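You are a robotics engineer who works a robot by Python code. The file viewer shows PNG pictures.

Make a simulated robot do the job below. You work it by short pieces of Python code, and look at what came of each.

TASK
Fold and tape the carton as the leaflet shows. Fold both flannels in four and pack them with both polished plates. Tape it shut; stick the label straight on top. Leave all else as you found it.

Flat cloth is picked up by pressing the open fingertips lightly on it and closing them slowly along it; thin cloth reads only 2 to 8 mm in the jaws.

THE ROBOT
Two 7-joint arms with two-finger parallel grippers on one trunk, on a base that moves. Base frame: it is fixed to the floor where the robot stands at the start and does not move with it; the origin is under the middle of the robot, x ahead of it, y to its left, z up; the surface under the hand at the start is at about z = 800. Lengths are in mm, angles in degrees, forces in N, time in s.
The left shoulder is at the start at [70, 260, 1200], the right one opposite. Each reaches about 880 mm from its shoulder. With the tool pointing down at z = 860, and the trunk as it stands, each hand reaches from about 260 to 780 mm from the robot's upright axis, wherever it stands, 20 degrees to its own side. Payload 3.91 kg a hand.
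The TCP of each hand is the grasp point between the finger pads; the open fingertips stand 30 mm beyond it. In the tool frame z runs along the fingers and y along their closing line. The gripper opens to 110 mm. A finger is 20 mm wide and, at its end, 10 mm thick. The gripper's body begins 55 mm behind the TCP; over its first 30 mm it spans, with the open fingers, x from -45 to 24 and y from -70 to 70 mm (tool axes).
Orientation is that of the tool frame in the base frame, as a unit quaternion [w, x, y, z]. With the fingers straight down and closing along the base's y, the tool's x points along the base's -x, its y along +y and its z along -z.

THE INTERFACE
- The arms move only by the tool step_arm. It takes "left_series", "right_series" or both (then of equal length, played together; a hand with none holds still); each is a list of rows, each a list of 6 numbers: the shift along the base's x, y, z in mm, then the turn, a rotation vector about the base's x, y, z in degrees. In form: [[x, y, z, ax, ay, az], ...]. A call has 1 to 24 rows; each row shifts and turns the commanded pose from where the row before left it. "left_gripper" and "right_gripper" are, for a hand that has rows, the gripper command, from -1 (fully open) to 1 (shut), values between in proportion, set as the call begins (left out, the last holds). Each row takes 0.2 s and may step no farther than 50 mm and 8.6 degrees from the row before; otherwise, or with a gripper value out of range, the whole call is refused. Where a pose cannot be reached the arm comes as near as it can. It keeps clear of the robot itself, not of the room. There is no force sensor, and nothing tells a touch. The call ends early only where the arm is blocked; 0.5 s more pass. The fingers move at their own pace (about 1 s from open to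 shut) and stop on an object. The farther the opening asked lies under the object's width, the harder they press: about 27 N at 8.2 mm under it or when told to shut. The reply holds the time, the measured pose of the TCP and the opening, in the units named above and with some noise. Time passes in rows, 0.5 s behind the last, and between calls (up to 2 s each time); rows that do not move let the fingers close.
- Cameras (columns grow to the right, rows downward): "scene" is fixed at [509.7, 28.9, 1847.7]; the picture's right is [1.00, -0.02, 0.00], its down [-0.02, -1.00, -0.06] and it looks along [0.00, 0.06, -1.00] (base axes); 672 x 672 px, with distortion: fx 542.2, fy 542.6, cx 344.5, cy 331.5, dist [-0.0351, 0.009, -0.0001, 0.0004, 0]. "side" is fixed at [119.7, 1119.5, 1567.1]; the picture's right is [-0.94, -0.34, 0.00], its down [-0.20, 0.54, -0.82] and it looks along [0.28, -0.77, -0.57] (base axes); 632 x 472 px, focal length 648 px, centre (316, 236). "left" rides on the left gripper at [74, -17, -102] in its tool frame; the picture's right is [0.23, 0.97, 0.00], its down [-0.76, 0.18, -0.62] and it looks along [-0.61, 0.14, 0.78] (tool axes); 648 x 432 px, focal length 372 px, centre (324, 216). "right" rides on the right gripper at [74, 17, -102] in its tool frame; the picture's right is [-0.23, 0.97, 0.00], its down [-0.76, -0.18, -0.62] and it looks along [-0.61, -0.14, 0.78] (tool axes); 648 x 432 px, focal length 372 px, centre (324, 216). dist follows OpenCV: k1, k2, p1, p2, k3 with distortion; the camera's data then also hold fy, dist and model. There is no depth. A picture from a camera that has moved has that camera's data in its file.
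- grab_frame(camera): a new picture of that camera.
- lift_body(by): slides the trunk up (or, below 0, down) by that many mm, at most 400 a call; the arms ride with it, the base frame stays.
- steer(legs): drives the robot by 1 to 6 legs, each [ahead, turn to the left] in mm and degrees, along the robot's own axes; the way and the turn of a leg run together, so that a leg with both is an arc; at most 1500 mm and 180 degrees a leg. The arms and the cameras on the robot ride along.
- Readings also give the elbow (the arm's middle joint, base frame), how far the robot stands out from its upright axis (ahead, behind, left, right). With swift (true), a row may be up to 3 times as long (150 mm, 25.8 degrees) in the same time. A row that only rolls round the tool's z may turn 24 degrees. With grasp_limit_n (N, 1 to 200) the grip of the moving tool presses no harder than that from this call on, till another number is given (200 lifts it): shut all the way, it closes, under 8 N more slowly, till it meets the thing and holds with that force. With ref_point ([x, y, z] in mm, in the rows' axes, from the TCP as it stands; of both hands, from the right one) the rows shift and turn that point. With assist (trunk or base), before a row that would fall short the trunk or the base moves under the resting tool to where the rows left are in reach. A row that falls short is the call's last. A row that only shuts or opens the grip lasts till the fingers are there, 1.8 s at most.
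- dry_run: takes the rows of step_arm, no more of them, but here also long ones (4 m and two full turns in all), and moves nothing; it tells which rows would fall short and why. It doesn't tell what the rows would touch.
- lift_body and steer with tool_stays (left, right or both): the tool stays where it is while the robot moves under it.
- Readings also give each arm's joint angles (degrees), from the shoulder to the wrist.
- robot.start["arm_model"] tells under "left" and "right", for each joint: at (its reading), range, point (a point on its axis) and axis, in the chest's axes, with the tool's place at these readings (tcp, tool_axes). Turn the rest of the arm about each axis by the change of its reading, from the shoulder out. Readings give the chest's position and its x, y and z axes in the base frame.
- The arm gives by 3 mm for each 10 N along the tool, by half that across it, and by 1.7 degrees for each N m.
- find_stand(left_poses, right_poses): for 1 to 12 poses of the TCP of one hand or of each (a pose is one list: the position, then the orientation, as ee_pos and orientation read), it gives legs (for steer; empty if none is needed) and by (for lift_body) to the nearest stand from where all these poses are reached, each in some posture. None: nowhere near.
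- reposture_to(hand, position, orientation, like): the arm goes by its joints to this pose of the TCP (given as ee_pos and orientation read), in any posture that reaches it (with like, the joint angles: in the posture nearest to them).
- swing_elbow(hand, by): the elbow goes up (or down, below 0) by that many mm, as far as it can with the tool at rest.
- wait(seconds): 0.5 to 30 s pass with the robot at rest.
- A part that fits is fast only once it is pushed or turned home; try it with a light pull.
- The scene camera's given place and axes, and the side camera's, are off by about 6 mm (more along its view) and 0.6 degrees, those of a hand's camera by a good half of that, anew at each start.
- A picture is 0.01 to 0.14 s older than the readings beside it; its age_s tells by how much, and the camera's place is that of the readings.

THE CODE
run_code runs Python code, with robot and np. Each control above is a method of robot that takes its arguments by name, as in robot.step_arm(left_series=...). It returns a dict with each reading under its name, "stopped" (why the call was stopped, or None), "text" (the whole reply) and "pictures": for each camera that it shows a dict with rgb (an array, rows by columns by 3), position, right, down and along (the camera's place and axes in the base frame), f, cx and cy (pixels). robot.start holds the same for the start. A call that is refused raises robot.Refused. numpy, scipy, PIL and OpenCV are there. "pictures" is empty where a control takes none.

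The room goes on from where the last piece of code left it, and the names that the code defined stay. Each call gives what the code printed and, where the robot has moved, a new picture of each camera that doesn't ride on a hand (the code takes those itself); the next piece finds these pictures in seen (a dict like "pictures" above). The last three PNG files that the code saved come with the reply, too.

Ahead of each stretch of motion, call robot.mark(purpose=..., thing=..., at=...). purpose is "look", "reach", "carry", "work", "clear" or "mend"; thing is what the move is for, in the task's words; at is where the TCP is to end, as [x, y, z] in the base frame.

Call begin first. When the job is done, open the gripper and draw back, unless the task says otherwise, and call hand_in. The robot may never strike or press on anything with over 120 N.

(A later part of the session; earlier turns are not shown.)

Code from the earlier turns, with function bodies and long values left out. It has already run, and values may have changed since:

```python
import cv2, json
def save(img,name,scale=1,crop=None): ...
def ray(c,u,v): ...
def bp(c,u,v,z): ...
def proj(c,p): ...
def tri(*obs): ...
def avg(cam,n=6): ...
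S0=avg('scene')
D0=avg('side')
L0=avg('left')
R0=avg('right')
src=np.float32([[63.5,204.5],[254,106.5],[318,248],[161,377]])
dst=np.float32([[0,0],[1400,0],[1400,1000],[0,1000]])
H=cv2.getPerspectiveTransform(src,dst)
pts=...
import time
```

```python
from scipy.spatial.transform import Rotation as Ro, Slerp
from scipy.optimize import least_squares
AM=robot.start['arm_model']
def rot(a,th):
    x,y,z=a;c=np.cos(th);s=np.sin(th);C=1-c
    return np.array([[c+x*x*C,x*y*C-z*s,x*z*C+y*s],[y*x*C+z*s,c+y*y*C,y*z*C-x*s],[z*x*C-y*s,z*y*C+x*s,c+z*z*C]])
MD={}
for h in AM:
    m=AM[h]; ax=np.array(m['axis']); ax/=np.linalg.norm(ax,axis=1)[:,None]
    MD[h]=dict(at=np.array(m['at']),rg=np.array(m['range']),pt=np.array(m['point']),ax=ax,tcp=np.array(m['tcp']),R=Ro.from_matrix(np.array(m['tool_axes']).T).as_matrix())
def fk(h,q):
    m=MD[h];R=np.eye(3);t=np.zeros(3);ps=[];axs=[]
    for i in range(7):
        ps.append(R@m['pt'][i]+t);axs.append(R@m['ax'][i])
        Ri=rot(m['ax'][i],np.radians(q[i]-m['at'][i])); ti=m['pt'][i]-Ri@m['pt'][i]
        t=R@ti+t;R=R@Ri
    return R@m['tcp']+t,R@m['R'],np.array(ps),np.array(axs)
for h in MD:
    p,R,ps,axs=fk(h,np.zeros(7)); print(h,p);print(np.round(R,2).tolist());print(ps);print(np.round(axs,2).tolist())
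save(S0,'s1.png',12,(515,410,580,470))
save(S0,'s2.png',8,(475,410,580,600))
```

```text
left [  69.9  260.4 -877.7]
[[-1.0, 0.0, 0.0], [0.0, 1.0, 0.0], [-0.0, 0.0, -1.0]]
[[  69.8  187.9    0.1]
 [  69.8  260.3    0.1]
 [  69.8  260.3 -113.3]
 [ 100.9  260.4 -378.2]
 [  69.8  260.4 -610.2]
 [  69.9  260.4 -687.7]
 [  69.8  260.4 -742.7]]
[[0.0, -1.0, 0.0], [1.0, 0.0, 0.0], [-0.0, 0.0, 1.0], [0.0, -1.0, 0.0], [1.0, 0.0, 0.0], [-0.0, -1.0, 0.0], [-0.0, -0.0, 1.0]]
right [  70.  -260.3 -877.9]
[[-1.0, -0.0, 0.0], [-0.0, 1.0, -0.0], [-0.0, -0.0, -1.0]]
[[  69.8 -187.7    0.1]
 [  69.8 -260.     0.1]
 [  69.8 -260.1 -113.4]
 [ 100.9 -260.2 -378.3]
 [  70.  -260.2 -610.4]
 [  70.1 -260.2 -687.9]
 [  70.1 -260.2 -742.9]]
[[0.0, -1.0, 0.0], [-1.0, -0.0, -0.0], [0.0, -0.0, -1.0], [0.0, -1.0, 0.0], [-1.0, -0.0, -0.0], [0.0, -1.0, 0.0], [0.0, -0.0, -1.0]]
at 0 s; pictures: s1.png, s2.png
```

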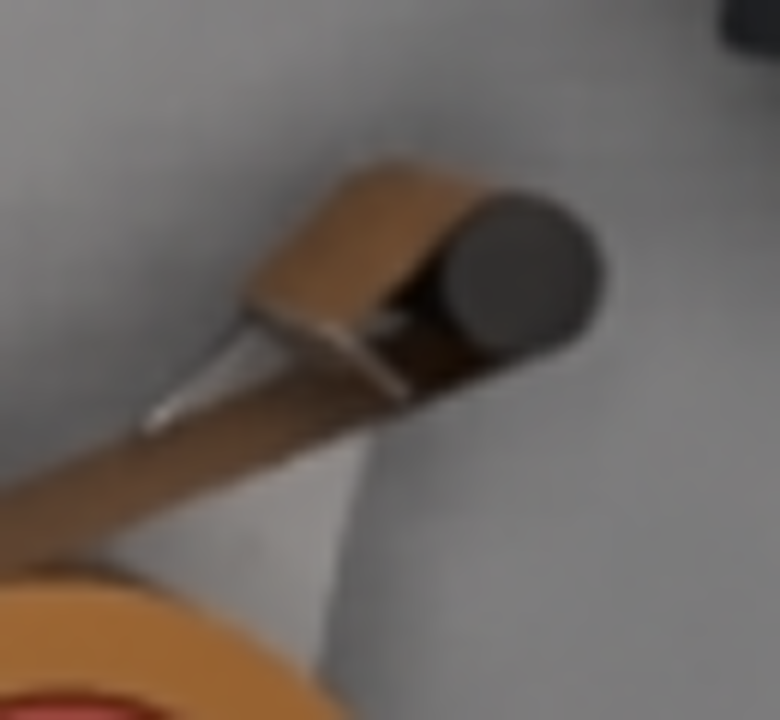

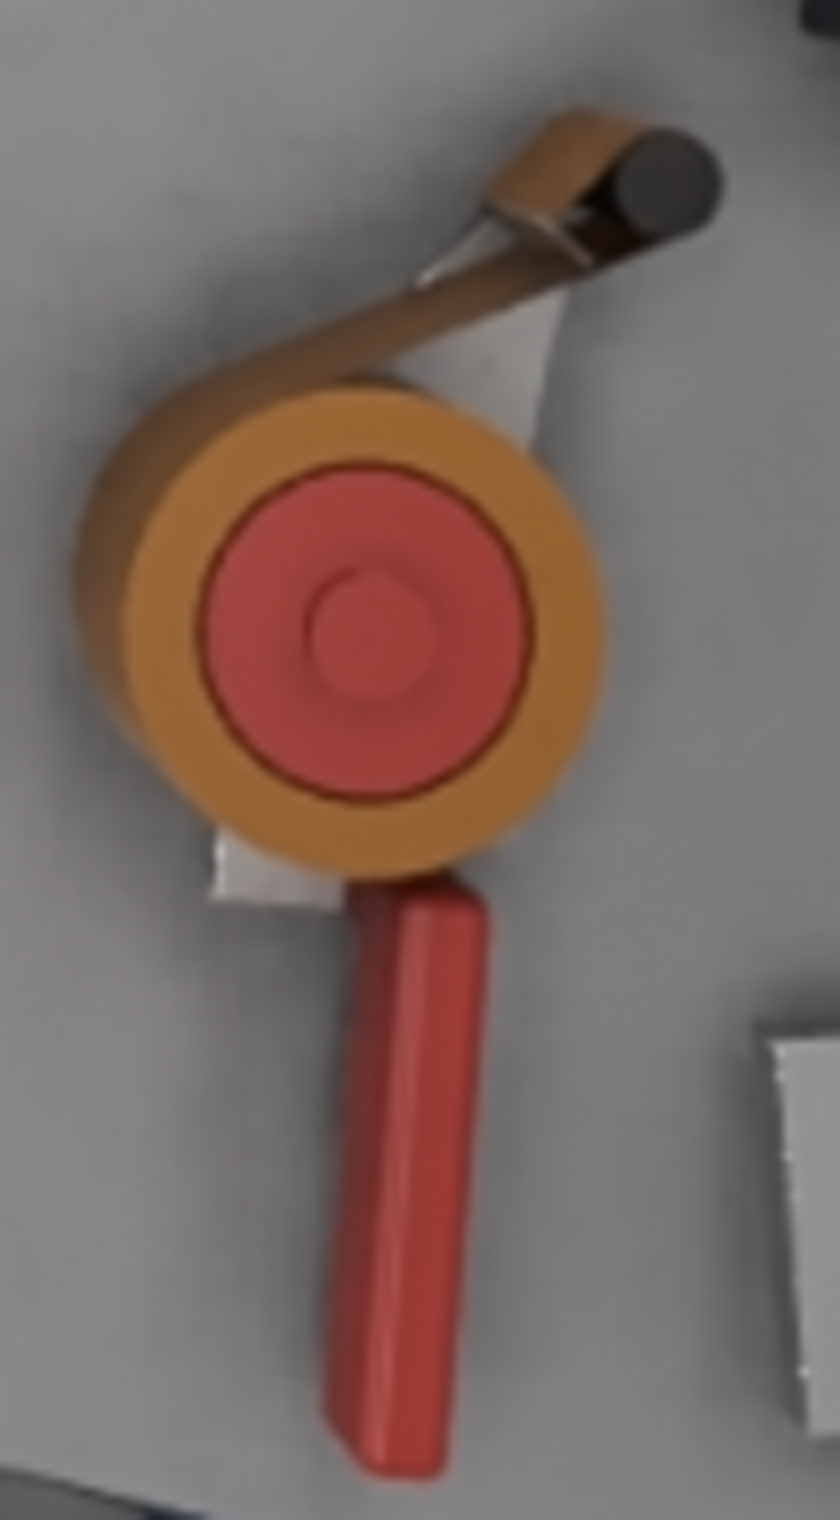

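```python
def Rz(a): return rot([0,0,1],np.radians(a))
def Rx(a): return rot([1,0,0],np.radians(a))
def Ry(a): return rot([0,1,0],np.radians(a))
def unit(v): v=np.asarray(v,float); return v/np.linalg.norm(v)
def frame(z,x=None,y=None):
    z=unit(z)
    if x is not None:
        x=np.asarray(x,float);x=unit(x-z*(x@z));y=np.cross(z,x)
    else:
        y=np.asarray(y,float);y=unit(y-z*(y@z));x=np.cross(y,z)
    return np.stack([x,y,z],1)
def q2R(q): return Ro.from_quat([q[1],q[2],q[3],q[0]]).as_matrix()
def R2q(R): q=Ro.from_matrix(R).as_quat(); return [float(q[3]),float(q[0]),float(q[1]),float(q[2])]
def rv(R): return Ro.from_matrix(R).as_rotvec()
def tochest(p,R,base):
    bx,by,hd,bz=base; B=Rz(hd); return B.T@(np.asarray(p,float)-[bx,by,bz]),B.T@R
def ik(h,p,R,q0,base=(0,0,0,1200),it=60,center=0.02):
    p,R=tochest(p,R,base); m=MD[h]; lo,hi=m['rg'].T; q=np.clip(np.array(q0,float),lo,hi); mid=(lo+hi)/2; half=(hi-lo)/2
    for k in range(it):
        pp,RR,ps,axs=fk(h,q)
        e=np.r_[(p-pp)/300,rv(R@RR.T)]
        J=np.r_[np.cross(axs,pp-ps).T/300,axs.T]
        free=np.ones(7,bool)
        g=-center*((q-mid)/half)**5*(k<it-15)
        for _ in range(3):
            Jf=J*free; Jp=Jf.T@np.linalg.inv(Jf@Jf.T+1e-3*np.eye(6))
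            dq=Jp@e+(np.eye(7)-Jp@Jf)@(g*free)
            bad=((q<=lo+1e-6)&(dq<0))|((q>=hi-1e-6)&(dq>0))
            if not (bad&free).any(): break
            free&=~bad
        n=np.abs(dq).max()
        if n>0.3: dq*=0.3/n
        q=np.clip(q+np.degrees(dq),lo,hi)
        if n<1e-4: break
    pp,RR,ps,axs=fk(h,q)
    return q,np.linalg.norm(p-pp),np.degrees(np.linalg.norm(rv(R@RR.T)))
def joints_world(h,q,base):
    pp,RR,ps,axs=fk(h,q); B=Rz(base[2]); o=np.array([base[0],base[1],base[3]])
    return ps@B.T+o
rng=np.random.default_rng(0)
def iks(h,p,R,base=(0,0,0,1200),n=25):
    out=[]
    for i in range(n):
        lo,hi=MD[h]['rg'].T; q,e,a=ik(h,p,R,rng.uniform(lo,hi)*0.8,base)
        if e<1 and a<0.5 and all(np.abs(q-o).max()>25 for o in out): out.append(q)
    return out
CA=-13.4; U=Rz(CA)[:,0]; V=Rz(CA)[:,1]; Z=np.array([0,0,1.])
cA=np.array([373,107.5,803.])
for base in [(0,0,0,1200),(-120,30,0,1200)]:
  for h,s,yaw in [('right',260,30),('left',160,-10)]:
    p=cA-V*s-U*5+Z*8
    for sg in (1,-1):
        R=frame(Rz(yaw)@U,x=sg*V)
        for q in iks(h,p,R,base): print(base,h,'cam left' if sg>0 else 'cam right',q,joints_world(h,q,base)[3])
print('leg',bp(D0,395,394,0),bp(D0,428,349,0))
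print(tri((S0,94.5,273),(D0,510,193)))
```

```text
(0, 0, 0, 1200) right cam left [-42.7   1.5 -10.6 120.9  -7.9  10.5  82.4] [-164.1 -264.1  901.1]
(0, 0, 0, 1200) right cam left [-42.1 -18.3  13.2 120.3 -39.1   8.9  77.4] [-150.  -147.8  911.5]
(0, 0, 0, 1200) right cam left [ -2.6  34.4 -90.2 118.6  73.9   4.2  94.7] [  54.8 -448.   870.6]
(0, 0, 0, 1200) right cam right [165.9 147.  107.6 119.5  59.1   6.6 -87.1] [  -2.1 -441.3  874.3]
(0, 0, 0, 1200) right cam right [ -42.9  -14.2    8.   120.4  -32.5    9.4 -101.6] [-158.2 -171.3  909.8]
(0, 0, 0, 1200) right cam right [ -6.2  34.2 -84.6 118.9  69.3   5.  -85.8] [  37.  -447.4  871.5]
(0, 0, 0, 1200) right cam right [-42.    4.5 -14.3 120.9  -3.   10.6 -96.8] [-160.5 -282.2  899.1]
(0, 0, 0, 1200) left cam left [ -36.7  -17.4  -22.5  107.1  -12.8    7.2 -119.1] [-120.8  136.2  896.2]
(0, 0, 0, 1200) left cam left [ -27.7   -3.5  -42.8  107.1   14.1    7.1 -109.7] [-85.  216.1 856.3]
(0, 0, 0, 1200) left cam left [ -6.1   8.7 -77.5 104.7  54.    0.5 -96.3] [ 36.3 287.8 823. ]
(0, 0, 0, 1200) left cam right [-27.2  -2.9 -43.8 107.1  15.4   7.   70.7] [-82.2 219.5 854.7]
(0, 0, 0, 1200) left cam right [-36.8 -17.7 -22.1 107.1 -13.3   7.2  60.7] [-121.1  134.4  897.1]
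(0, 0, 0, 1200) left cam right [ -6.9   8.6 -76.3 104.8  52.8   0.8  83.3] [ 31.7 286.9 823.4]
(-120, 30, 0, 1200) right cam left [-22.2 -16.5  18.8 113.5 -40.   -2.4  82.5] [-161.3 -132.5  850.4]
(-120, 30, 0, 1200) right cam left [-24.6   1.9  -4.4 114.4 -11.8   0.2  89.8] [-179.6 -240.3  843.3]
(-120, 30, 0, 1200) right cam left [ 17.3  37.8 -94.5 111.1  73.   -9.5 110.8] [  42.2 -437.6  895.9]
(-120, 30, 0, 1200) right cam left [-20.   18.4 -26.4 114.4  14.5   0.1  96.8] [-148.3 -336.7  849.2]
(-120, 30, 0, 1200) right cam right [-24.7  -3.4   2.  114.3 -19.9  -0.2 -92.3] [-180.  -208.6  843.9]
(-120, 30, 0, 1200) right cam right [ 17.6  37.8 -94.9 111.1  73.4  -9.6 -69.2] [  43.6 -437.4  896.2]
(-120, 30, 0, 1200) right cam right [ -3.2  34.2 -61.1 113.1  47.7  -3.6 -74.8] [ -53.6 -420.3  871.5]
(-120, 30, 0, 1200) right cam right [-20.5  17.4 -24.9 114.4  12.8   0.2 -83.7] [-151.7 -330.8  848.4]
(-120, 30, 0, 1200) left cam left [  1.1   0.  -61.1  93.2  37.7  -3.6 -91.5] [-27.6 263.3 822.2]
(-120, 30, 0, 1200) left cam left [ 23.4   4.5 -97.4  88.2  70.1 -18.9 -74.1] [ 97.2 289.1 850.3]
(-120, 30, 0, 1200) left cam left [ -16.7  -19.2  -24.2   95.1   -3.5    1.7 -114.1] [-124.6  153.9  853.8]
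(-120, 30, 0, 1200) left cam left [  68.9  -19.  -143.7   91.9  -48.8 -111.3   94.6] [ 269.   149.9 1050.1]
(-120, 30, 0, 1200) left cam right [ -0.   -0.6 -59.   93.4  35.7  -3.   87.4] [-34.5 259.4 822.1]
(-120, 30, 0, 1200) left cam right [  65.8  -17.1 -138.5   89.9  -61.3 -113.5  -78.7] [ 264.5  159.6 1032.9]
(-120, 30, 0, 1200) left cam right [ 17.1   4.6 -87.2  89.8  61.6 -13.7 101.5] [ 63.1 290.  837.8]
(-120, 30, 0, 1200) left cam right [-15.8 -17.4 -26.8  95.1  -0.4   1.8  67.6] [-120.9  163.7  849.3]
leg [ 354.6 -256.1    0. ] [ 298.2 -484.8    0. ]
(array([ 128.7,  178.3, 1027.9]), [1.2, 1.2])
at 0 s; pictures: none, as the robot has not moved
```

```python
W_=180.;L_=258.
def slerp(R0,R1,t): return Ro.from_rotvec(rv(R1@R0.T)*t).as_matrix()@R0
C0=np.stack([U,V,Z],1)
def hands(Cp,CR,th,sR,sL,yR,yL,cR,cL,th0=3.3,dep=-5):
    # Cp: near-left corner of bottom long flap; CR columns u,v,w
    t=np.radians(th);t0=np.radians(th0)
    pl=np.array([dep,-sL,0]); pr=np.array([dep,-sR+W_*(np.cos(t0)-np.cos(t)),15+W_*(np.sin(t)-np.sin(t0))])
    Rl=frame(Rz(yL)[:,0],x=[0,cL,0]); Rr=frame(Rz(yR)[:,0],x=[0,cR,0])
    return (Cp+CR@pl,CR@Rl),(Cp+CR@pr,CR@Rr)
def erect_path(sR,sL,yR,yL,cR,cL,az=-14.8,ctr=(520,-110)):
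    out=[]
    U1=Rz(az)[:,0];V1=Rz(az)[:,1]
    C1=np.stack([-Z,U1,-V1],1)
    c0=cA+C0@np.array([141,-129,90]); c1=np.array([ctr[0],ctr[1],800+141+15])
    for th in (3.3,30,60,90): out.append(hands(cA,C0,th,sR,sL,yR,yL,cR,cL))
    for t in np.linspace(0,1,9)[1:]:
        CR=slerp(C0,C1,t); c=c0*(1-t)+c1*t+Z*90*np.sin(np.pi*t)
        Cp=c-CR@np.array([141,-129,90]); out.append(hands(Cp,CR,90,sR,sL,yR,yL,cR,cL))
    out.append(hands(Cp-CR@np.array([0,57,0]),CR,130,sR,sL,yR,yL,cR,cL))
    return out
base=(0,0,0,1200)
for h,k,seeds in [('left',0,{1:[-20,0,-55,107,30,5,-100],-1:[-20,0,-55,107,30,5,80]}),('right',1,{1:[-20,25,-55,120,40,5,90],-1:[-20,25,-55,120,40,5,-90]})]:
  for c in (1,-1):
    q=seeds[c];print(h,c)
    for P2 in erect_path(260,160,25,-5,c,c):
        q,e,a=ik(h,*P2[k],q,base); print('  ',P2[k][0],q,round(e),round(a),joints_world(h,q,base)[3])
```

```text
left 1
   [331.1 -47.  803. ] [ -20.2    0.4  -57.5  102.9   36.2    9.  -104.2] 0 0 [-45.4 236.7 839.2]
   [331.1 -47.  803. ] [ -19.     1.1  -59.6  102.7   38.6    8.5 -103.4] 0 0 [-38.3 241.1 836.7]
   [331.1 -47.  803. ] [ -17.9    1.7  -61.3  102.5   40.6    8.1 -102.6] 0 0 [-32.2 244.5 834.8]
   [331.1 -47.  803. ] [ -17.     2.2  -62.7  102.4   42.3    7.7 -102. ] 0 0 [-27.1 247.1 833.3]
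   [330.7 -16.3 866.3] [ -15.1    9.3  -64.5  126.2   41.7  -20.3 -119.1] 0 0 [-15.5 293.6 831.7]
   [338.7  10.1 931.2] [ -24.9   -6.4  -39.8  144.    15.4  -56.  -134.9] 0 0 [-65.7 198.3 851. ]
   [354.6  29.8 991.3] [  -7.9  -20.   -27.2  144.     0.3  -91.3 -134.3] 47 1 [ 49.2 117.7 848.9]
   [ 377.9   41.  1041.3] [   8.6  -23.   -23.7  144.     1.8 -115.  -139.3] 46 4 [149.3 101.1 864.8]
   [ 407.2   42.3 1077.7] [  12.4  -23.   -22.6  139.3    0.4 -115.  -145.4] 76 15 [171.4 101.6 870.6]
   [ 440.8   33.2 1099.2] [  22.4  -23.   -21.2  124.7    1.1 -115.  -151.6] 110 21 [227.9 102.2 893.3]
   [ 476.8   13.8 1106.5] [  37.1  -23.   -21.1  101.7    4.  -115.  -158.6] 140 23 [300.4 102.3 943.3]
   [ 513.   -15.1 1102. ] [  95.7  -20.9   28.7    2.   -80.7 -115.   -91.4] 119 8 [ 424.   139.1 1262.8]
   [ 457.9   -0.5 1102. ] [  91.4  -23.    28.2    2.   -71.4 -115.   -99.2] 165 3 [ 423.1  126.1 1235.9]
left -1
   [331.1 -47.  803. ] [-20.6   0.1 -56.9 102.9  35.4   9.1  75.5] 0 0 [-47.6 235.3 840. ]
   [331.1 -47.  803. ] [-19.7   0.7 -58.4 102.8  37.2   8.8  76.1] 0 0 [-42.4 238.6 838.1]
   [331.1 -47.  803. ] [-18.9   1.2 -59.7 102.7  38.7   8.5  76.7] 0 0 [-37.9 241.3 836.6]
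   [331.1 -47.  803. ] [-18.2   1.6 -60.8 102.6  40.    8.2  77.2] 0 0 [-34.1 243.5 835.4]
   [330.7 -16.3 866.3] [-16.5   8.6 -62.5 126.3  39.5 -20.2  60.7] 0 0 [-23.8 289.4 833.4]
   [338.7  10.1 931.2] [-24.8  -6.3 -39.9 144.   15.6 -56.   45. ] 0 0 [-65.5 198.7 850.8]
   [354.6  29.8 991.3] [ -8.1 -20.4 -26.9 144.    0.2 -91.3  45.2] 47 1 [ 48.  115.3 850. ]
   [ 377.9   41.  1041.3] [  54.9   13.9  -80.4  144.    69.2 -115.    57.1] 44 0 [379.3 321.4 989. ]
   [ 407.2   42.3 1077.7] [  68.8   14.9  -95.5  144.    84.  -115.    51.4] 54 12 [ 417.   328.  1062.4]
   [ 440.8   33.2 1099.2] [  65.9   19.3  -92.7  144.    84.  -115.    36.8] 83 24 [ 404.5  355.9 1048.7]
   [ 476.8   13.8 1106.5] [  70.6   20.  -100.3  144.    84.  -115.    32.3] 119 34 [ 413.2  361.1 1073.5]
   [ 513.   -15.1 1102. ] [  65.3  -23.   -23.    54.2   22.4 -115.    -3.3] 167 13 [ 393.9  101.4 1082.6]
   [ 457.9   -0.5 1102. ] [  44.5  -23.   -27.4   85.5   14.7 -115.     8.2] 183 25 [329.6  99.4 974.9]
right 1
   [ 307.9 -144.3  818. ] [-26.2  24.9 -54.5 121.   46.3   8.3  87.1] 0 0 [ -70.  -396.3  874.5]
   [ 313.4 -121.1  897.6] [-25.6  21.  -57.7 135.8  46.7  -2.   71.6] 0 0 [ -71.9 -371.   865.8]
   [328.7 -57.  963.5] [-23.1   4.6 -62.  141.3  46.9 -11.4  51.6] 0 0 [ -65.4 -263.1  845.3]
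   [349.5  30.5 987.6] [-19.  -10.5 -66.8 131.8  49.9 -11.2  43.3] 0 0 [ -38.  -163.3  849.1]
   [ 378.9   21.3 1057.9] [ -0.6 -23.  -77.9 136.9  84.  -13.4  31.4] 3 1 [ 73.2 -84.3 863.5]
   [ 410.2    3.4 1119. ] [  5.2 -23.  -71.  137.8  84.  -15.7  41.2] 48 10 [110.6 -85.3 865.5]
   [ 441.6  -22.6 1164.8] [ 12.1 -23.  -60.8 136.5  84.  -21.4  51.4] 82 19 [155.7 -87.3 873. ]
   [ 471.3  -55.2 1191.1] [ 19.5 -23.  -48.4 132.6  84.  -29.6  61.9] 107 25 [202.6 -90.9 887.1]
   [ 497.6  -92.9 1196. ] [ 26.1 -23.  -35.5 127.   84.  -38.3  71.9] 126 29 [242.7 -95.7 904.7]
   [ 519.  -133.4 1180.2] [ 31.2 -23.  -23.  120.5  84.  -46.5  81.4] 141 31 [ 272.3 -101.1  921. ]
   [ 534.3 -174.5 1147.2] [ 35.1 -23.  -10.7 113.2  84.  -53.6  90.1] 153 31 [ 294.  -107.   934.6]
   [ 542.9 -213.9 1102. ] [ 39.1 -23.    2.  104.5  84.  -59.5  97.7] 163 29 [ 313.8 -113.3  948.9]
   [ 610.4 -188.2 1102. ] [136.1 -23.  147.   94.6  43.1  19.9  35.7] 46 8 [ 334.5 -127.7 1438. ]
right -1
   [ 307.9 -144.3  818. ] [-26.   24.9 -54.7 121.   46.5   8.3 -92.9] 0 0 [ -69.3 -396.6  874.3]
   [ 313.4 -121.1  897.6] [ -25.6   21.   -57.7  135.8   46.7   -2.  -108.4] 0 0 [ -71.7 -371.   865.7]
   [328.7 -57.  963.5] [ -23.3    4.4  -61.7  141.3   46.5  -11.5 -128.4] 0 0 [ -66.8 -262.2  845.9]
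   [349.5  30.5 987.6] [ -19.2  -10.5  -66.7  131.8   49.7  -11.2 -136.7] 0 0 [ -38.8 -162.9  849.5]
   [ 378.9   21.3 1057.9] [  -0.6  -23.   -77.9  136.9   84.   -13.4 -148.5] 3 1 [ 73.2 -84.3 863.5]
   [ 410.2    3.4 1119. ] [   5.2  -23.   -71.   137.8   84.   -15.7 -138.8] 48 10 [110.7 -85.3 865.5]
   [ 441.6  -22.6 1164.8] [  12.1  -23.   -60.8  136.5   84.   -21.4 -128.6] 82 19 [155.8 -87.3 873.1]
   [ 471.3  -55.2 1191.1] [  19.5  -23.   -48.4  132.6   84.   -29.6 -118.1] 107 25 [202.6 -90.9 887.2]
   [ 497.6  -92.9 1196. ] [  26.1  -23.   -35.5  127.    84.   -38.3 -108.1] 126 29 [242.8 -95.7 904.7]
   [ 519.  -133.4 1180.2] [ 31.2 -23.  -23.  120.5  84.  -46.5 -98.6] 141 31 [ 272.4 -101.1  921.1]
   [ 534.3 -174.5 1147.2] [ 35.2 -23.  -10.7 113.2  84.  -53.6 -89.9] 153 31 [ 294.1 -107.   934.7]
   [ 542.9 -213.9 1102. ] [ 39.1 -23.    2.  104.4  84.  -59.5 -82.3] 163 29 [ 314.  -113.3  949.1]
   [ 610.4 -188.2 1102. ] [ 136.1  -23.   147.    94.5   43.1   19.9 -144.2] 45 8 [ 334.5 -127.7 1438. ]
at 0 s; pictures: none, as the robot has not moved
```

```python
def RX(a):
    c,s=np.cos(a),np.sin(a);o=np.ones_like(a);z=0*a
    return np.stack([np.stack([o,z,z],-1),np.stack([z,c,-s],-1),np.stack([z,s,c],-1)],-2)
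def RY(a):
    c,s=np.cos(a),np.sin(a);o=np.ones_like(a);z=0*a
    return np.stack([np.stack([c,z,s],-1),np.stack([z,o,z],-1),np.stack([-s,z,c],-1)],-2)
def RZ(a):
    c,s=np.cos(a),np.sin(a);o=np.ones_like(a);z=0*a
    return np.stack([np.stack([c,-s,z],-1),np.stack([s,c,z],-1),np.stack([z,z,o],-1)],-2)
G6=np.radians(np.arange(-115,115.1,2.5));G7=np.radians(np.arange(-172,172.1,4))
l1=np.hypot(31.1,378.2);l2=np.hypot(31.1,232);a1=np.arctan2(31.1,378.2);a2=np.arctan2(31.1,232)
def manifold(h,p,R,base):
    p,R=tochest(p,R,base); sg=1 if h=='left' else -1; S=np.array([69.8,260.3*sg,0]); W6=p-190*R[:,2]
    Q=R@np.diag([-1.,1,-1])
    def ev(q6,q7):
        c7,s7=np.cos(sg*q7),np.sin(sg*q7)
        Hx=c7[...,None]*Q[:,0]-s7[...,None]*Q[:,1]; Hz=Q[:,2]
        c6,s6=np.cos(q6)[...,None],np.sin(q6)[...,None]
        Gx=c6*Hx-s6*Hz; Gz=s6*Hx+c6*Hz
        D=S-(W6+77.5*Gz); n=np.linalg.norm(D,axis=-1)
        cc=(n*n-l1*l1-l2*l2)/(2*l1*l2); ok=np.abs(cc)<1
        q4=np.arccos(np.clip(cc,-1,1))+a1+a2
        dx=31.1+(-31.1*np.cos(q4)+378.2*np.sin(q4)); dz=232+(31.1*np.sin(q4)+378.2*np.cos(q4))
        return np.where(ok,(Gx*D).sum(-1)-dx,np.nan),Gx,Gz,D,q4,dx,dz
    A6,A7=np.meshgrid(G6,G7,indexing='ij'); f=ev(A6,A7)[0]
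    i,j=np.nonzero(f[:-1]*f[1:]<0); t=f[i,j]/(f[i,j]-f[i+1,j]); q6=G6[i]+t*(G6[1]-G6[0]); q7=G7[j]
    i,j=np.nonzero(f[:,:-1]*f[:,1:]<0); t=f[i,j]/(f[i,j]-f[i,j+1]); q6=np.r_[q6,G6[i]]; q7=np.r_[q7,G7[j]+t*(G7[1]-G7[0])]
    if len(q6)==0: return np.zeros((0,7)),np.zeros((0,3))
    f,Gx,Gz,D,q4,dx,dz=ev(q6,q7)
    Fz=D-Gx*(Gx*D).sum(-1)[:,None]; Fz=Fz/np.linalg.norm(Fz,axis=1)[:,None]*np.sign(dz)[:,None]; Fy=np.cross(Fz,Gx)
    q5=sg*np.arctan2(-(Gz*Fy).sum(1),(Gz*Fz).sum(1))
    F=np.stack([Gx,Fy,Fz],-1); A=F@RY(q4)
    E=S+A@np.array([31.1,0,-378.2])
    e=Ro.from_matrix(A).as_euler('YXZ')
    sols=[];Es=[]
    for alt in (0,1):
        ee=e.copy()
        if alt: ee=np.stack([e[:,0]+np.pi,np.pi-e[:,1],e[:,2]+np.pi],1); ee=(ee+np.pi)%(2*np.pi)-np.pi
        sols.append(np.degrees(np.stack([-ee[:,0],sg*ee[:,1],sg*ee[:,2],q4,q5,q6,q7],1)));Es.append(E)
    q=np.concatenate(sols);E=np.concatenate(Es); lo,hi=MD[h]['rg'].T; ok=((q>=lo)&(q<=hi)).all(1)&(q[:,1]<110)
    return q[ok],E[ok]@Rz(base[2]).T+[base[0],base[1],base[3]]
def margin(h,q):
    lo,hi=MD[h]['rg'].T; return np.minimum(q-lo,hi-q).min(-1)
def dp(h,poses,bases,q0=None,maxstep=45,elbow_ok=None):
    if not isinstance(bases,list): bases=[bases]*len(poses)
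    prev=None;back=[];Qs=[]
    if q0 is not None: prev=(np.array([q0],float),np.zeros(1))
    for k,((p,R),b) in enumerate(zip(poses,bases)):
        q,E=manifold(h,p,R,b)
        if elbow_ok is not None and len(q): m=elbow_ok(E);q=q[m]
        if len(q)==0: return None,k
        c=np.maximum(0,20-margin(h,q))**2*3
        if prev is None: cost=c;back.append(None)
        else:
            d=np.abs(q[:,None]-prev[0][None]); M=(d**2).sum(-1)+1e7*(d.max(-1)>maxstep)+prev[1][None]
            back.append(M.argmin(1));cost=M.min(1)+c
            if cost.min()>=1e7: return None,k
        prev=(q,cost);Qs.append(q)
    i=prev[1].argmin();tot=prev[1][i];out=[]
    for q,b in zip(Qs[::-1],back[::-1]):
        out.append(q[i]); i=b[i] if b is not None else 0
    return np.array(out[::-1]),tot
s=robot.start
q,E=manifold('right',s['right_ee_pos'],q2R(s['right_orientation']),(0,0,0,1200));print(len(q),q[::3])
print(fk('right',q[0])[0])
t0=time.time()
for bx in (0,-120):
 for zs in ((1200,1350),(1200,1430),(1300,1430),(1350,1350)):
  for c in (1,-1):
    PP=erect_path(260,160,25,-5,c,c)
    bs=[(bx,0,0,zs[0])]*4+[(bx,0,0,zs[0]+(zs[1]-zs[0])*min(1,t/4)) for t in range(1,10)]
    r=[]
    for k,h in enumerate(('left','right')):
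        Q,cst=dp(h,[P2[k] for P2 in PP],bs); r.append((h,'fail',cst) if Q is None else (h,round(cst),round(margin(h,Q).min())))
    print(bx,zs,c,r)
print(time.time()-t0)
```

```text
9 [[ 111.    42.9 -120.4  103.1  -71.3   11.4  148. ]
 [ 102.8   45.2 -106.1  101.7  -81.5    7.5  145.8]
 [ 113.3   41.9 -124.6  103.5  -68.1   12.5  148.8]]
[ 518.3 -343.6 -241.6]
0 (1200, 1350) 1 [('left', 'fail', 8), ('right', 'fail', 3)]
0 (1200, 1350) -1 [('left', 'fail', 8), ('right', 'fail', 3)]
0 (1200, 1430) 1 [('left', 'fail', 7), ('right', 'fail', 3)]
0 (1200, 1430) -1 [('left', 'fail', 7), ('right', 'fail', 3)]
0 (1300, 1430) 1 [('left', 'fail', 7), ('right', 'fail', 6)]
0 (1300, 1430) -1 [('left', 'fail', 7), ('right', 'fail', 6)]
0 (1350, 1350) 1 [('left', 'fail', 8), ('right', 'fail', 5)]
0 (1350, 1350) -1 [('left', 'fail', 8), ('right', 'fail', 5)]
-120 (1200, 1350) 1 [('left', 'fail', 11), ('right', 'fail', 2)]
-120 (1200, 1350) -1 [('left', 'fail', 8), ('right', 'fail', 2)]
-120 (1200, 1430) 1 [('left', 'fail', 11), ('right', 'fail', 2)]
-120 (1200, 1430) -1 [('left', 'fail', 11), ('right', 'fail', 2)]
-120 (1300, 1430) 1 [('left', 'fail', 11), ('right', 'fail', 7)]
-120 (1300, 1430) -1 [('left', 'fail', 11), ('right', 'fail', 7)]
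-120 (1350, 1350) 1 [('left', 'fail', 11), ('right', 'fail', 6)]
-120 (1350, 1350) -1 [('left', 'fail', 7), ('right', 'fail', 6)]
0.40311288833618164
at 0 s; pictures: none, as the robot has not moved
```

```python
def densify(poses,dmax=40,amax=10):
    out=[poses[0]]
    for (p0,R0_),(p1,R1_) in zip(poses[:-1],poses[1:]):
        n=int(max(1,np.ceil(np.linalg.norm(p1-p0)/dmax),np.ceil(np.degrees(np.linalg.norm(rv(R1_@R0_.T)))/amax)))
        for k in range(1,n+1): out.append((p0+(p1-p0)*k/n,slerp(R0_,R1_,k/n)))
    return out
def gunpose(roller,e,psi,cam,beta=0,ga=191,gn=37):
    zt=np.cross(-e,Z); g=np.sin(np.radians(psi))*e-np.cos(np.radians(psi))*Z; n=np.cross(zt,g)
    b=np.radians(beta)
    return roller-g*ga-n*gn, frame(zt*np.cos(b)+g*np.sin(b),x=cam*g)
def tape_path(c,az,zt,cam,beta=0):
    e=Rz(az)[:,0]; c=np.array([c[0],c[1],0.])
    k=[(141,-50,-15),(141,0,-10),(128,13,5),(60,13,20),(-60,13,25),(-128,13,45),(-141,0,65),(-141,-50,75),(-141,-50,42)]
    return densify([gunpose(c+e*a+Z*(zt+b),e,ps,cam,beta) for a,b,ps in k],60,15)
res=[]
for cam in (1,-1):
  for az in (15,0,-15,-30,-45,-60,-90):
    good=[]
    for cx in (400,470,540,610,680):
      for cy in (-300,-200,-100,0,100):
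        for zs in (1100,1200,1300,1400):
            Q,cst=dp('right',tape_path((cx,cy),az,990,cam),(0,0,0,zs))
            if Q is not None: good.append((round(margin('right',Q).min()),round(cst),cx,cy,zs))
    good.sort(key=lambda g:g[1]); print(cam,az,len(good),good[:6])
```

```text
1 15 1 [(12, 13319, 400, -300, 1400)]
1 0 0 []
1 -15 3 [(15, 5075, 470, 100, 1400), (4, 15319, 540, 100, 1200), (1, 20127, 540, 100, 1100)]
1 -30 10 [(20, 4048, 540, 100, 1400), (19, 4134, 470, 100, 1400), (18, 4794, 610, 100, 1300), (16, 5375, 540, 0, 1400), (14, 5448, 540, 100, 1300), (15, 5814, 400, 100, 1400)]
1 -45 24 [(5, 3714, 680, 0, 1100), (18, 3754, 610, 0, 1400), (18, 4080, 540, 0, 1400), (19, 4147, 680, 0, 1300), (21, 4518, 610, -100, 1400), (16, 4767, 610, 0, 1300)]
1 -60 23 [(14, 2168, 680, -100, 1100), (16, 3486, 680, -100, 1400), (17, 3810, 610, -100, 1400), (18, 3920, 680, -100, 1300), (4, 3932, 680, 0, 1100), (29, 4117, 680, -200, 1400)]
1 -90 19 [(27, 1977, 680, -300, 1100), (14, 2237, 680, -200, 1100), (25, 2289, 680, -300, 1200), (12, 2530, 680, -200, 1200), (15, 3712, 680, -300, 1400), (18, 3921, 680, -300, 1300)]
-1 15 0 []
-1 0 0 []
-1 -15 0 []
-1 -30 0 []
-1 -45 5 [(5, 3714, 680, 0, 1100), (1, 6033, 680, 100, 1100), (0, 12736, 610, 0, 1400), (1, 15648, 610, 100, 1400), (1, 16127, 680, 100, 1300)]
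-1 -60 11 [(14, 2168, 680, -100, 1100), (4, 3932, 680, 0, 1100), (4, 4199, 680, -100, 1200), (7, 5592, 610, -100, 1200), (10, 6097, 680, -200, 1100), (0, 6153, 680, 0, 1200)]
-1 -90 9 [(27, 1977, 680, -300, 1100), (14, 2237, 680, -200, 1100), (25, 2289, 680, -300, 1200), (12, 2530, 680, -200, 1200), (8, 4875, 680, -200, 1300), (13, 5666, 610, -200, 1200)]
at 0 s; pictures: none, as the robot has not moved
```

```python
def sm(t,a,b): x=np.clip((t-a)/(b-a),0,1); return x*x*(3-2*x)
def corners(th):
    t=np.radians(th); d=np.array([0,-W_*np.cos(t),W_*np.sin(t)])
    b=[np.zeros(3),np.array([0,-L_,0])]; b=b+[x+d for x in b]
    return np.array([x+[u,0,0] for x in b for u in (0,283)])
def erect2(P,n=28):
    az=P['az']; U1=Rz(az)[:,0];V1=Rz(az)[:,1]; C1=np.stack([-Z,U1,-V1],1)
    c0=cA+C0@corners(3.3).mean(0); out=[];fr=[]
    for t in np.linspace(0,1,n):
        th=3.3+(90-3.3)*sm(t,0,P['topen'])
        # roll about u, pitch, yaw
        roll=P['roll']*sm(t,0.05,P['troll']); pit=90*sm(t,P['tp0'],1)
        yaw=(az-(CA+90-P['roll']))*sm(t,0.1,1)
        CR=Rz(CA+yaw)@Ry(pit)@Rx(roll)
        cs=corners(th); cm=cs.mean(0); low=((cs-cm)@CR.T)[:,2].min()
        s_=sm(t,0.1,1); c=np.r_[c0[:2]*(1-s_)+np.array(P['ctr'])*s_+np.array(P['bulge'])*np.sin(np.pi*s_),803-low+15*sm(t,0,0.15)]
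        Cp=c-CR@cm; fr.append((Cp,CR,th)); out.append(hands(Cp,CR,th,P['sR'],P['sL'],P['yR'],P['yL'],P['cR'],P['cL']))
    for th in (105,120,135):
        cm=corners(th).mean(0); Cp=c-CR@cm; fr.append((Cp,CR,th)); out.append(hands(Cp,CR,th,P['sR'],P['sL'],P['yR'],P['yL'],P['cR'],P['cL']))
    return out,fr
P=dict(az=-40,topen=0.5,roll=60,troll=0.6,tp0=0.3,ctr=(520,-170),bulge=(0,0),sR=260,sL=160,yR=25,yL=-10,cR=1,cL=1)
PP,fr=erect2(P); print(np.round(fr[-1][1],2).tolist(), Rz(-40)[:,0].tolist())
```

```text
[[0.0, 0.77, -0.64], [-0.0, -0.64, -0.77], [-1.0, 0.0, 0.0]] [0.766044443118978, -0.6427876096865393, 0.0]
at 0 s; pictures: none, as the robot has not moved
```

```python
TA=-14.8; XT=Rz(TA)[:,0]; YT=Rz(TA)[:,1]
def T2B(x,y,z=0): return XT*x+YT*y+Z*z
def B2T(p): p=np.asarray(p,float); return np.stack([p@XT,p@YT,p[...,2]],-1)
# spheres of the hand in tool frame (x,y,z,r)
def hand_sph(h,gap=110):
    s=[]
    for sy in (-1,1):
        for z in (24,10,-5,-20,-40): s.append((0,sy*(gap/2+6),z,9 if z>0 else 12))
    for y in (-45,-15,15,45):
        for x in (-20,0): s.append((x,y,-80,27))
    s+= [(0,0,-120,45),(0,0,-160,48),(74,-17 if h=='left' else 17,-102,24),(50,0,-125,20)]
    return np.array(s,float)
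def arm_sph(h,q,base,gap=110):
    p,R,ps,axs=fk(h,q); B=Rz(base[2]); o=np.array([base[0],base[1],base[3]])
    hs=hand_sph(h,gap); c=[p+hs[:,:3]@R.T]; r=[hs[:,3]]
    c.append(np.array([ps[5],(ps[5]+ps[4])/2,ps[4]]));r.append([55,55,55])
    c.append(ps[4]+(ps[3]-ps[4])*np.array([.25,.5,.75])[:,None]);r.append([45,42,50])
    c.append(ps[3]+(ps[1]-ps[3])*np.array([0,.2,.4,.6])[:,None]);r.append([78,62,52,58])
    return np.concatenate(c)@B.T+o,np.concatenate(r)
def boxdist(c,lo,hi):
    d=np.maximum(np.maximum(lo-c,c-hi),0); n=np.linalg.norm(d,axis=-1)
    return np.where(n>0,n,-np.minimum(c-lo,hi-c).min(-1))
LFo=np.array([467.,141,802]); LFa=unit(np.array([583.,560,802])-LFo); LFb=np.array([612.,104,1074])-LFo; LFb-=LFa*(LFb@LFa); LFh=np.linalg.norm(LFb); LFb/=LFh
LFR=np.stack([LFa,LFb,np.cross(LFa,LFb)],1)
def env_clear(c,r):
    t=B2T(c)
    d={'table':(boxdist(t,np.array([367,-198,770]),np.array([1155,1500,801]))-r).min(),
       'table2':(boxdist(t,np.array([360,-1500,760]),np.array([1155,-380,815]))-r).min(),
       'leaflet':(boxdist((c-LFo)@LFR,np.array([0,0,-2]),np.array([435,LFh,2]))-r).min()}
    return d
def pair_clear(a,b):
    return (np.linalg.norm(a[0][:,None]-b[0][None],axis=-1)-a[1][:,None]-b[1][None]).min()
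def eval_erect(P,base):
    PP,fr=erect2(P,22); Qs={};tot=0
    for k,h in enumerate(('left','right')):
        Q,c=dp(h,[x[k] for x in PP],base,maxstep=28)
        if Q is None: return 1e6-c*1000-k*1e5,None
        Qs[h]=Q;tot+=c
    mn=1e9;ml=1e9
    for i in range(len(PP)):
        a=arm_sph('left',Qs['left'][i],base,4);b=arm_sph('right',Qs['right'][i],base,4)
        mn=min(mn,pair_clear(a,b)); ml=min(ml,env_clear(*a)['leaflet'],env_clear(*b)['leaflet'])
        Cp,CR,th=fr[i]; cs=corners(th)@CR.T+Cp; cs=np.concatenate([cs,(cs[::2]+cs[1::2])/2]); ml=min(ml,env_clear(cs,np.zeros(len(cs)))['leaflet'])
    tot+=max(0,35-mn)**2*20+max(0,30-ml)**2*20
    return tot,dict(Q=Qs,pair=mn,leaf=ml)
def samp():
    return dict(az=rng.uniform(-60,-30),topen=rng.uniform(.4,.9),roll=rng.uniform(30,95),troll=rng.uniform(.3,.9),tp0=rng.uniform(0,.5),ctr=(rng.uniform(470,560),rng.uniform(-200,-140)),bulge=(rng.uniform(-60,100),rng.uniform(-80,40)),sR=260,sL=rng.uniform(120,160),yR=rng.uniform(0,40),yL=rng.uniform(-40,0),cR=rng.choice([1,-1]),cL=rng.choice([1,-1])),(rng.uniform(-180,0),rng.uniform(-120,30),rng.uniform(-15,10),rng.uniform(1250,1430))
t0=time.time();RES=[]
while time.time()-t0<100:
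    P,b=samp(); c,inf=eval_erect(P,b); RES.append((c,P,b,inf))
RES.sort(key=lambda r:r[0]); print(len(RES),sum(r[3] is not None for r in RES))
def show(r): print(round(r[0]),{k:np.round(v,2).tolist() for k,v in r[1].items()},np.round(r[2]),None if r[3] is None else (round(r[3]['pair']),round(r[3]['leaf']),[round(margin(h,r[3]['Q'][h]).min()) for h in ('left','right')]))
for r in RES[:12]: show(r)
```

```text
3506 0
885000 {'az': -52.83, 'topen': 0.69, 'roll': 77.71, 'troll': 0.46, 'tp0': 0.46, 'ctr': [506.35, -178.13], 'bulge': [70.54, -65.07], 'sR': 260, 'sL': 159.84, 'yR': 37.56, 'yL': -4.7, 'cR': -1, 'cL': 1} [ -21.  -53.  -11. 1406.] None
885000 {'az': -36.13, 'topen': 0.78, 'roll': 82.41, 'troll': 0.72, 'tp0': 0.43, 'ctr': [473.43, -154.9], 'bulge': [95.8, -29.29], 'sR': 260, 'sL': 155.44, 'yR': 22.2, 'yL': -9.27, 'cR': 1, 'cL': 1} [-111.  -84.   -7. 1429.] None
885000 {'az': -35.82, 'topen': 0.52, 'roll': 58.55, 'troll': 0.41, 'tp0': 0.44, 'ctr': [495.83, -171.48], 'bulge': [16.47, -26.14], 'sR': 260, 'sL': 159.94, 'yR': 39.07, 'yL': -7.9, 'cR': -1, 'cL': -1} [ -54.  -46.   -6. 1379.] None
886000 {'az': -38.52, 'topen': 0.86, 'roll': 51.79, 'troll': 0.64, 'tp0': 0.42, 'ctr': [526.54, -144.5], 'bulge': [6.55, -57.2], 'sR': 260, 'sL': 156.53, 'yR': 31.63, 'yL': -11.38, 'cR': 1, 'cL': 1} [ -10.   -3.  -12. 1401.] None
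887000 {'az': -33.82, 'topen': 0.54, 'roll': 56.41, 'troll': 0.6, 'tp0': 0.48, 'ctr': [493.9, -160.37], 'bulge': [61.56, -62.4], 'sR': 260, 'sL': 154.81, 'yR': 20.21, 'yL': -1.75, 'cR': 1, 'cL': -1} [  -9.  -93.    6. 1405.] None
887000 {'az': -38.99, 'topen': 0.69, 'roll': 45.73, 'troll': 0.42, 'tp0': 0.48, 'ctr': [476.25, -174.69], 'bulge': [68.12, 19.98], 'sR': 260, 'sL': 142.17, 'yR': 35.77, 'yL': -18.91, 'cR': 1, 'cL': 1} [ -16.  -39.   -8. 1359.] None
887000 {'az': -47.0, 'topen': 0.57, 'roll': 57.68, 'troll': 0.79, 'tp0': 0.33, 'ctr': [477.81, -177.98], 'bulge': [86.71, 10.53], 'sR': 260, 'sL': 153.62, 'yR': 39.07, 'yL': -1.83, 'cR': 1, 'cL': -1} [ -51.  -87.   -3. 1382.] None
887000 {'az': -48.45, 'topen': 0.7, 'roll': 61.23, 'troll': 0.53, 'tp0': 0.3, 'ctr': [516.87, -189.93], 'bulge': [18.32, 31.9], 'sR': 260, 'sL': 141.24, 'yR': 32.04, 'yL': -2.83, 'cR': 1, 'cL': 1} [ -35.  -22.  -11. 1410.] None
887000 {'az': -46.29, 'topen': 0.74, 'roll': 43.03, 'troll': 0.36, 'tp0': 0.37, 'ctr': [471.87, -198.52], 'bulge': [-9.72, -48.0], 'sR': 260, 'sL': 157.45, 'yR': 34.7, 'yL': -11.86, 'cR': -1, 'cL': -1} [ -82.  -74.   -6. 1331.] None
887000 {'az': -43.14, 'topen': 0.5, 'roll': 63.76, 'troll': 0.68, 'tp0': 0.38, 'ctr': [526.67, -173.57], 'bulge': [32.39, -19.69], 'sR': 260, 'sL': 130.58, 'yR': 37.33, 'yL': -1.0, 'cR': -1, 'cL': 1} [-106.  -60.  -14. 1342.] None
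888000 {'az': -51.65, 'topen': 0.81, 'roll': 50.6, 'troll': 0.51, 'tp0': 0.44, 'ctr': [552.42, -165.56], 'bulge': [-42.34, -48.89], 'sR': 260, 'sL': 151.66, 'yR': 15.17, 'yL': -2.87, 'cR': -1, 'cL': 1} [  -2.  -22.   -8. 1348.] None
888000 {'az': -34.89, 'topen': 0.61, 'roll': 44.01, 'troll': 0.4, 'tp0': 0.43, 'ctr': [500.02, -151.65], 'bulge': [37.32, -53.93], 'sR': 260, 'sL': 136.79, 'yR': 32.27, 'yL': -5.2, 'cR': -1, 'cL': 1} [ -40. -111.   -2. 1275.] None
at 0 s; pictures: none, as the robot has not moved
```

```python
for r in RES[:3]:
    c,P,b,_=r; PP,fr=erect2(P,22); print(np.round(b))
    for i,x in enumerate(PP):
        s=''
        for k,h in enumerate(('left','right')):
            q,E=manifold(h,*x[k],b)
            s+=f" {h} {np.round(x[k][0]).astype(int)} z{np.round(x[k][1][:,2]*10).astype(int)} n={len(q)} "+(str(np.round(q[margin(h,q).argmax()]).astype(int)) if len(q) else '')
        print(i,s)
```

```text
n=17 [ 103    0 -124   75  -62   22  -55] right [ 460 -271 1113] z[ 4 -5 -8] n=5 [ 109  -14 -136  107  -73  -10 -111]
21  left [ 559  -99 1106] z[  0   1 -10] n=17 [ 102   -2 -126   72  -63   25  -57] right [ 460 -274 1106] z[ 4 -5 -8] n=4 [ 109  -14 -137  107  -70  -10 -112]
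22  left [ 543  -82 1106] z[  0   1 -10] n=16 [ 104    1 -126   80  -60   22  -52] right [ 477 -291 1106] z[ 4 -5 -8] n=6 [ 107   -9 -135  104  -74  -12 -118]
23  left [ 523  -71 1106] z[  0   1 -10] n=13 [ 105    3 -126   87  -59   20  -48] right [ 497 -303 1106] z[ 4 -5 -8] n=7 [ 107   -7 -135  100  -72  -12 -123]
24  left [ 500  -64 1106] z[  0   1 -10] n=13 [ 106    5 -125   94  -59   17  -44] right [ 520 -309 1106] z[ 4 -5 -8] n=8 [ 105   -6 -135   95  -72  -12 -129]
[-111.  -84.   -7. 1429.]
0  left [332 -43 803] z[ 9 -4  0] n=27 [  0  -3 -34  40  28  47 -72] right [ 308 -144  818] z[10  2  0] n=27 [  0 -12 -34  37  27  47 100]
1  left [332 -43 807] z[ 9 -4  0] n=29 [  0  -2 -38  40  32  45 -68] right [ 308 -144  824] z[10  2  0] n=33 [ -1 -10 -38  39  32  44 104]
2  left [332 -43 815] z[ 9 -4  0] n=39 [  0   0 -44  43  39  40 -64] right [ 308 -144  840] z[10  2  0] n=44 [ -1  -8 -48  43  41  37 112]
3  left [334 -43 826] z[ 9 -4  0] n=57 [  1   3 -55  45  48  32 -60] right [ 310 -144  857] z[10  1  0] n=48 [  0  -6 -56  46  49  32 120]
4  left [342 -44 834] z[ 9 -4  0] n=99 [  4   5 -64  48  53  24 -60] right [ 316 -146  873] z[10  1  1] n=52 [  2  -5 -61  47  55  28 128]
5  left [355 -45 846] z[ 9 -4  0] n=80 [  5   9 -66  54  52  19 -68] right [ 327 -148  892] z[10  1  1] n=51 [  4  -4 -64  48  59  26 136]
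6  left [372 -45 858] z[ 9 -4 -1] n=69 [  7  11 -66  59  48  15 -78] right [ 340 -152  912] z[10  1  1] n=45 [  5  -5 -66  49  63  25 144]
7  left [392 -46 872] z[ 9 -4 -1] n=64 [  9  14 -68  63  46  10 -86] right [ 355 -157  933] z[10  0  2] n=39 [  7  -7 -65  48  66  25 152]
8  left [414 -45 884] z[ 9 -5 -1] n=59 [ 13  16 -72  66  45   5 -92] right [ 370 -162  952] z[10 -1  2] n=32 [  7  -9 -58  49  64  29 156]
9  left [434 -44 895] z[ 9 -5 -1] n=56 [  16   18  -72   68   42    2 -100] right [ 383 -167  968] z[10 -1  3] n=24 [  6 -13 -49  48  62  35 160]
10  left [452 -41 911] z[ 9 -5 -2] n=49 [  19   21  -73   72   38   -2 -107] right [ 394 -172  988] z[ 9 -2  3] n=19 [  6 -15 -45  51  62  35 164]
11  left [465 -37 941] z[ 8 -5 -2] n=43 [  25   27  -78   82   35  -14 -112] right [ 403 -176 1020] z[ 9 -3  2] n=17 [  6 -15 -47  62  63  26 164]
12  left [473 -31 979] z[ 8 -5 -4] n=36 [  39   34  -91   93   30  -30 -108] right [ 410 -180 1059] z[ 9 -4  1] n=17 [  8 -14 -53  73  70  10 163]
13  left [ 478  -27 1021] z[ 7 -5 -5] n=33 [  58   37 -106  103   15  -42  -92] right [ 416 -186 1099] z[ 9 -5  0] n=8 [ 10 -16 -53  84  75  -3 156]
14  left [ 481  -24 1060] z[ 6 -4 -7] n=44 [  31   29  -40  106  -45  -51 -100] right [ 423 -193 1134] z[ 8 -5 -2] n=2 [ 12 -21 -49  92  80 -12 145]
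15  left [ 482  -25 1092] z[ 5 -4 -8] n=38 [  83   33 -105  106  -42  -32  -52] right [ 432 -203 1159] z[ 8 -5 -4] n=0 
16  left [ 485  -29 1113] z[ 3 -3 -9] n=31 [  92   27 -109  101  -52  -17  -44] right [ 441 -215 1169] z[ 7 -5 -6] n=0 
17  left [ 490  -37 1123] z[  2  -2 -10] n=17 [ 100   18 -120   93  -51    0  -40] right [ 447 -228 1162] z[ 6 -4 -7] n=6 [ 108  -16 -133   97  -77  -18   48]
18  left [ 495  -47 1122] z[  1  -1 -10] n=18 [ 100   10 -121   81  -58   12  -45] right [ 452 -240 1147] z[ 5 -4 -8] n=9 [ 107   -9 -130   95  -70  -14   40]
19  left [ 500  -57 1116] z[  0   0 -10] n=19 [  99    3 -124   68  -63   22  -51] right [ 455 -251 1128] z[ 4 -3 -9] n=12 [ 105   -5 -130   93  -65  -10   34]
20  left [ 504  -64 1109] z[ -1   1 -10] n=18 [  98   -4 -129   57  -66   31  -56] right [ 456 -258 1112] z[ 3 -2 -9] n=20 [ 101    0 -125   90  -66  -10   28]
21  left [ 505  -67 1106] z[ -1   1 -10] n=18 [  96   -7 -131   52  -67   35  -59] right [ 457 -260 1106] z[ 3 -2 -9] n=23 [ 102    0 -128   89  -63   -7   28]
22  left [ 485  -55 1106] z[ -1   1 -10] n=17 [  99   -2 -129   64  -65   30  -53] right [ 478 -271 1106] z[ 3 -2 -9] n=35 [ 100    2 -125   84  -64   -7   22]
23  left [ 462  -50 1106] z[ -1   1 -10] n=16 [  99    1 -126   72  -65   25  -48] right [ 500 -277 1106] z[ 3 -2 -9] n=47 [  99    1 -126   78  -63   -5   17]
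24  left [ 438  -50 1106] z[ -1   1 -10] n=14 [ 100    3 -124   80  -65   22  -43] right [ 524 -276 1106] z[ 3 -2 -9] n=54 [  98   -1 -126   70  -62   -3   12]
[ -54.  -46.   -6. 1379.]
0  left [331 -47 803] z[ 9 -4  0] n=53 [ -3   1 -65  54  57  25 120] right [ 308 -144  818] z[9 4 0] n=57 [ -2  17 -69  70  43  25 -63]
1  left [331 -47 807] z[ 9 -4  0] n=49 [ -2   2 -66  55  58  24 120] right [ 308 -144  828] z[9 4 0] n=50 [ -2  18 -70  74  43  23 -64]
2  left [331 -48 818] z[ 9 -4  0] n=44 [ -4   4 -64  62  54  22 113] right [ 308 -144  853] z[9 4 0] n=45 [ -4  19 -65  80  38  22 -67]
3  left [332 -48 834] z[ 9 -4  0] n=38 [ -4   6 -66  69  54  18 102] right [ 308 -144  883] z[9 4 1] n=39 [ -5  20 -63  85  39  24 -64]
4  left [336 -46 851] z[ 9 -4  0] n=36 [ -4   9 -67  76  52  12  89] right [ 309 -146  915] z[9 4 2] n=36 [ -9  18 -57  88  36  29 -60]
5  left [343 -44 868] z[ 9 -4 -1] n=31 [ -4  12 -67  83  50   7  75] right [ 311 -150  947] z[9 3 3] n=32 [ -7  17 -61  89  45  32 -50]
6  left [353 -41 883] z[ 9 -4 -1] n=31 [ -5  14 -61  89  42   5  60] right [ 313 -154  977] z[9 2 4] n=29 [-10  13 -56  90  46  38 -44]
7  left [365 -38 894] z[ 9 -5 -1] n=30 [ -2  17 -65  92  43   0  53] right [ 316 -157 1003] z[9 1 5] n=24 [-10   9 -56  91  52  40 -37]
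8  left [377 -37 900] z[ 9 -5 -1] n=30 [  2  19 -67  93  41  -2  49] right [ 320 -156 1026] z[8 0 5] n=22 [-11   5 -53  92  52  42 -36]
9  left [389 -40 902] z[ 8 -6 -1] n=34 [  6  22 -71  93  40  -3  52] right [ 327 -149 1048] z[ 8 -1  5] n=18 [-10   2 -55  94  56  40 -39]
10  left [400 -41 908] z[ 8 -6 -1] n=35 [  8  24 -69  95  33  -5  54] right [ 337 -142 1068] z[ 8 -2  5] n=16 [ -9  -1 -55  96  56  37 -44]
11  left [409 -37 931] z[ 7 -7 -2] n=31 [ 24  31 -89 101  40 -17  64] right [ 351 -139 1094] z[ 9 -2  5] n=14 [ -5  -3 -60 100  64  29 -48]
12  left [418 -30 964] z[ 6 -7 -3] n=26 [  44   35 -109  109   40  -30   76] right [ 368 -141 1125] z[ 9 -3  3] n=10 [ -3  -7 -60 106  68  20 -55]
13  left [ 429  -23 1004] z[ 5 -7 -5] n=18 [  2   7  -9 116 -54 -44  64] right [ 388 -148 1157] z[ 9 -4  2] n=6 [  1 -12 -61 111  75  10 -63]
14  left [ 442  -18 1044] z[ 4 -6 -6] n=13 [ 31  29 -41 120 -59 -43 108] right [ 409 -161 1182] z[ 9 -5  0] n=2 [  4 -21 -54 115  77   2 -72]
15  left [ 457  -19 1078] z[ 3 -6 -8] n=15 [ 79  35 -95 118 -45 -28 139] right [ 429 -179 1196] z[ 8 -6 -2] n=0 
16  left [ 473  -25 1103] z[ 2 -4 -9] n=12 [ 90  28 -99 110 -55 -12 147] right [ 447 -202 1196] z[ 7 -6 -3] n=0 
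17  left [ 489  -37 1115] z[  1  -3 -10] n=14 [  99   18 -107  100  -57    2  147] right [ 461 -225 1182] z[ 7 -5 -5] n=0 
18  left [ 503  -51 1118] z[  0  -2 -10] n=17 [ 106    7 -119   88  -54   18  146] right [ 470 -246 1159] z[ 6 -5 -6] n=3 [ 120  -17 -141  115  -73  -16 -120]
19  left [ 514  -66 1114] z[ -1   0 -10] n=18 [ 105   -1 -122   75  -60   27  140] right [ 476 -262 1133] z[ 6 -4 -7] n=4 [ 114   -7 -137  114  -74  -20 -125]
20  left [ 521  -76 1109] z[ -1   1 -10] n=18 [ 103   -8 -123   63  -68   32  132] right [ 479 -273 1114] z[ 5 -4 -8] n=4 [ 111    0 -134  112  -74  -22 -129]
21  left [ 523  -80 1106] z[ -1   1 -10] n=17 [ 102  -11 -124   58  -71   34  128] right [ 480 -277 1106] z[ 5 -4 -8] n=5 [ 111    1 -135  112  -70  -22 -130]
22  left [ 503  -69 1106] z[ -1   1 -10] n=16 [ 104   -7 -124   69  -67   31  136] right [ 501 -288 1106] z[ 5 -4 -8] n=10 [ 110    3 -136  108  -68  -22 -136]
23  left [ 480  -64 1106] z[ -1   1 -10] n=15 [ 105   -4 -121   78  -66   28  141] right [ 523 -293 1106] z[ 5 -4 -8] n=21 [ 108    5 -133  103  -69  -22 -143]
24  left [ 456  -65 1106] z[ -1   1 -10] n=15 [ 107   -4 -123   85  -61   27  148] right [ 547 -293 1106] z[ 5 -4 -8] n=30 [ 106    6 -130   96  -70  -22 -149]
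at 0 s; pictures: none, as the robot has not moved
```

```python
def erect2(P,n=28):
    az=P['az']; c0=cA+C0@corners(3.3).mean(0); out=[];fr=[]
    for t in np.linspace(0,1,n):
        th=3.3+(90-3.3)*sm(t,0,P['topen'])
        roll=P['roll']*sm(t,0.05,P['troll']); pit=90*sm(t,P['tp0'],P['tp1'])
        yaw=P['ymid']*sm(t,0.1,0.5)+(az-(CA+90-P['roll'])+180-180*0-P['ymid']-180)*sm(t,P['ty0'],1)
        CR=Rz(CA+yaw)@Ry(pit)@Rx(roll)
        cs=corners(th); cm=cs.mean(0); low=((cs-cm)@CR.T)[:,2].min()
        s_=sm(t,0.1,1); c=np.r_[c0[:2]*(1-s_)+np.array([P['cx'],P['cy']])*s_+np.array([P['bx'],P['by']])*np.sin(np.pi*s_),803-low+15*sm(t,0,0.15)]
        Cp=c-CR@cm; fr.append((Cp,CR,th)); out.append(hands(Cp,CR,th,P['sR'],P['sL'],P['yR'],P['yL'],P['cR'],P['cL']))
    for th in (105,120,135):
        cm=corners(th).mean(0); Cp=c-CR@cm; fr.append((Cp,CR,th)); out.append(hands(Cp,CR,th,P['sR'],P['sL'],P['yR'],P['yL'],P['cR'],P['cL']))
    return out,fr
def eval_erect(P,base):
    PP,fr=erect2(P,28); Qs={};tot=0;fail=0
    for k,h in enumerate(('left','right')):
        Q,c=dp(h,[x[k] for x in PP],base,maxstep=30)
        if Q is None: fail+=5e5-c*1e4
        Qs[h]=Q;tot+=c
    if fail: return fail,None
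    mn=1e9;ml=1e9
    for i in range(len(PP)):
        a=arm_sph('left',Qs['left'][i],base,4);b=arm_sph('right',Qs['right'][i],base,4)
        mn=min(mn,pair_clear(a,b)); ml=min(ml,env_clear(*a)['leaflet'],env_clear(*b)['leaflet'])
        Cp,CR,th=fr[i]; cs=corners(th)@CR.T+Cp; cs=np.concatenate([cs,(cs[::2]+cs[1::2])/2]); ml=min(ml,env_clear(cs,np.zeros(len(cs)))['leaflet'])
    tot+=max(0,25-mn)**2*20+max(0,30-ml)**2*20
    return min(tot,1.9e5),dict(Q=Qs,pair=mn,leaf=ml)
import os; print(os.cpu_count())
B=dict(az=(20,75),topen=(.3,.9),roll=(0,95),troll=(.3,.9),tp0=(0,.5),tp1=(.6,1),ymid=(-20,30),ty0=(.3,.8),cx=(470,560),cy=(-200,-120),bx=(-60,100),by=(-100,40),sL=(120,160),yR=(0,45),yL=(-45,0),X=(-200,0),Y=(-120,30),H=(-20,10),S=(1200,1430))
def mk(v,cR,cL):
    P=dict(zip(B,v));P.update(sR=260,cR=cR,cL=cL); return P,(P['X'],P['Y'],P['H'],P['S'])
P,b=mk(np.array(list(B.values())).mean(1),1,1); PP,fr=erect2(P); print(np.round(fr[-1][1],2).tolist(),P['az'])
```

```text
2
[[0.0, 0.68, 0.74], [0.0, 0.74, -0.68], [-1.0, 0.0, 0.0]] 47.5
at 0 s; pictures: none, as the robot has not moved
```

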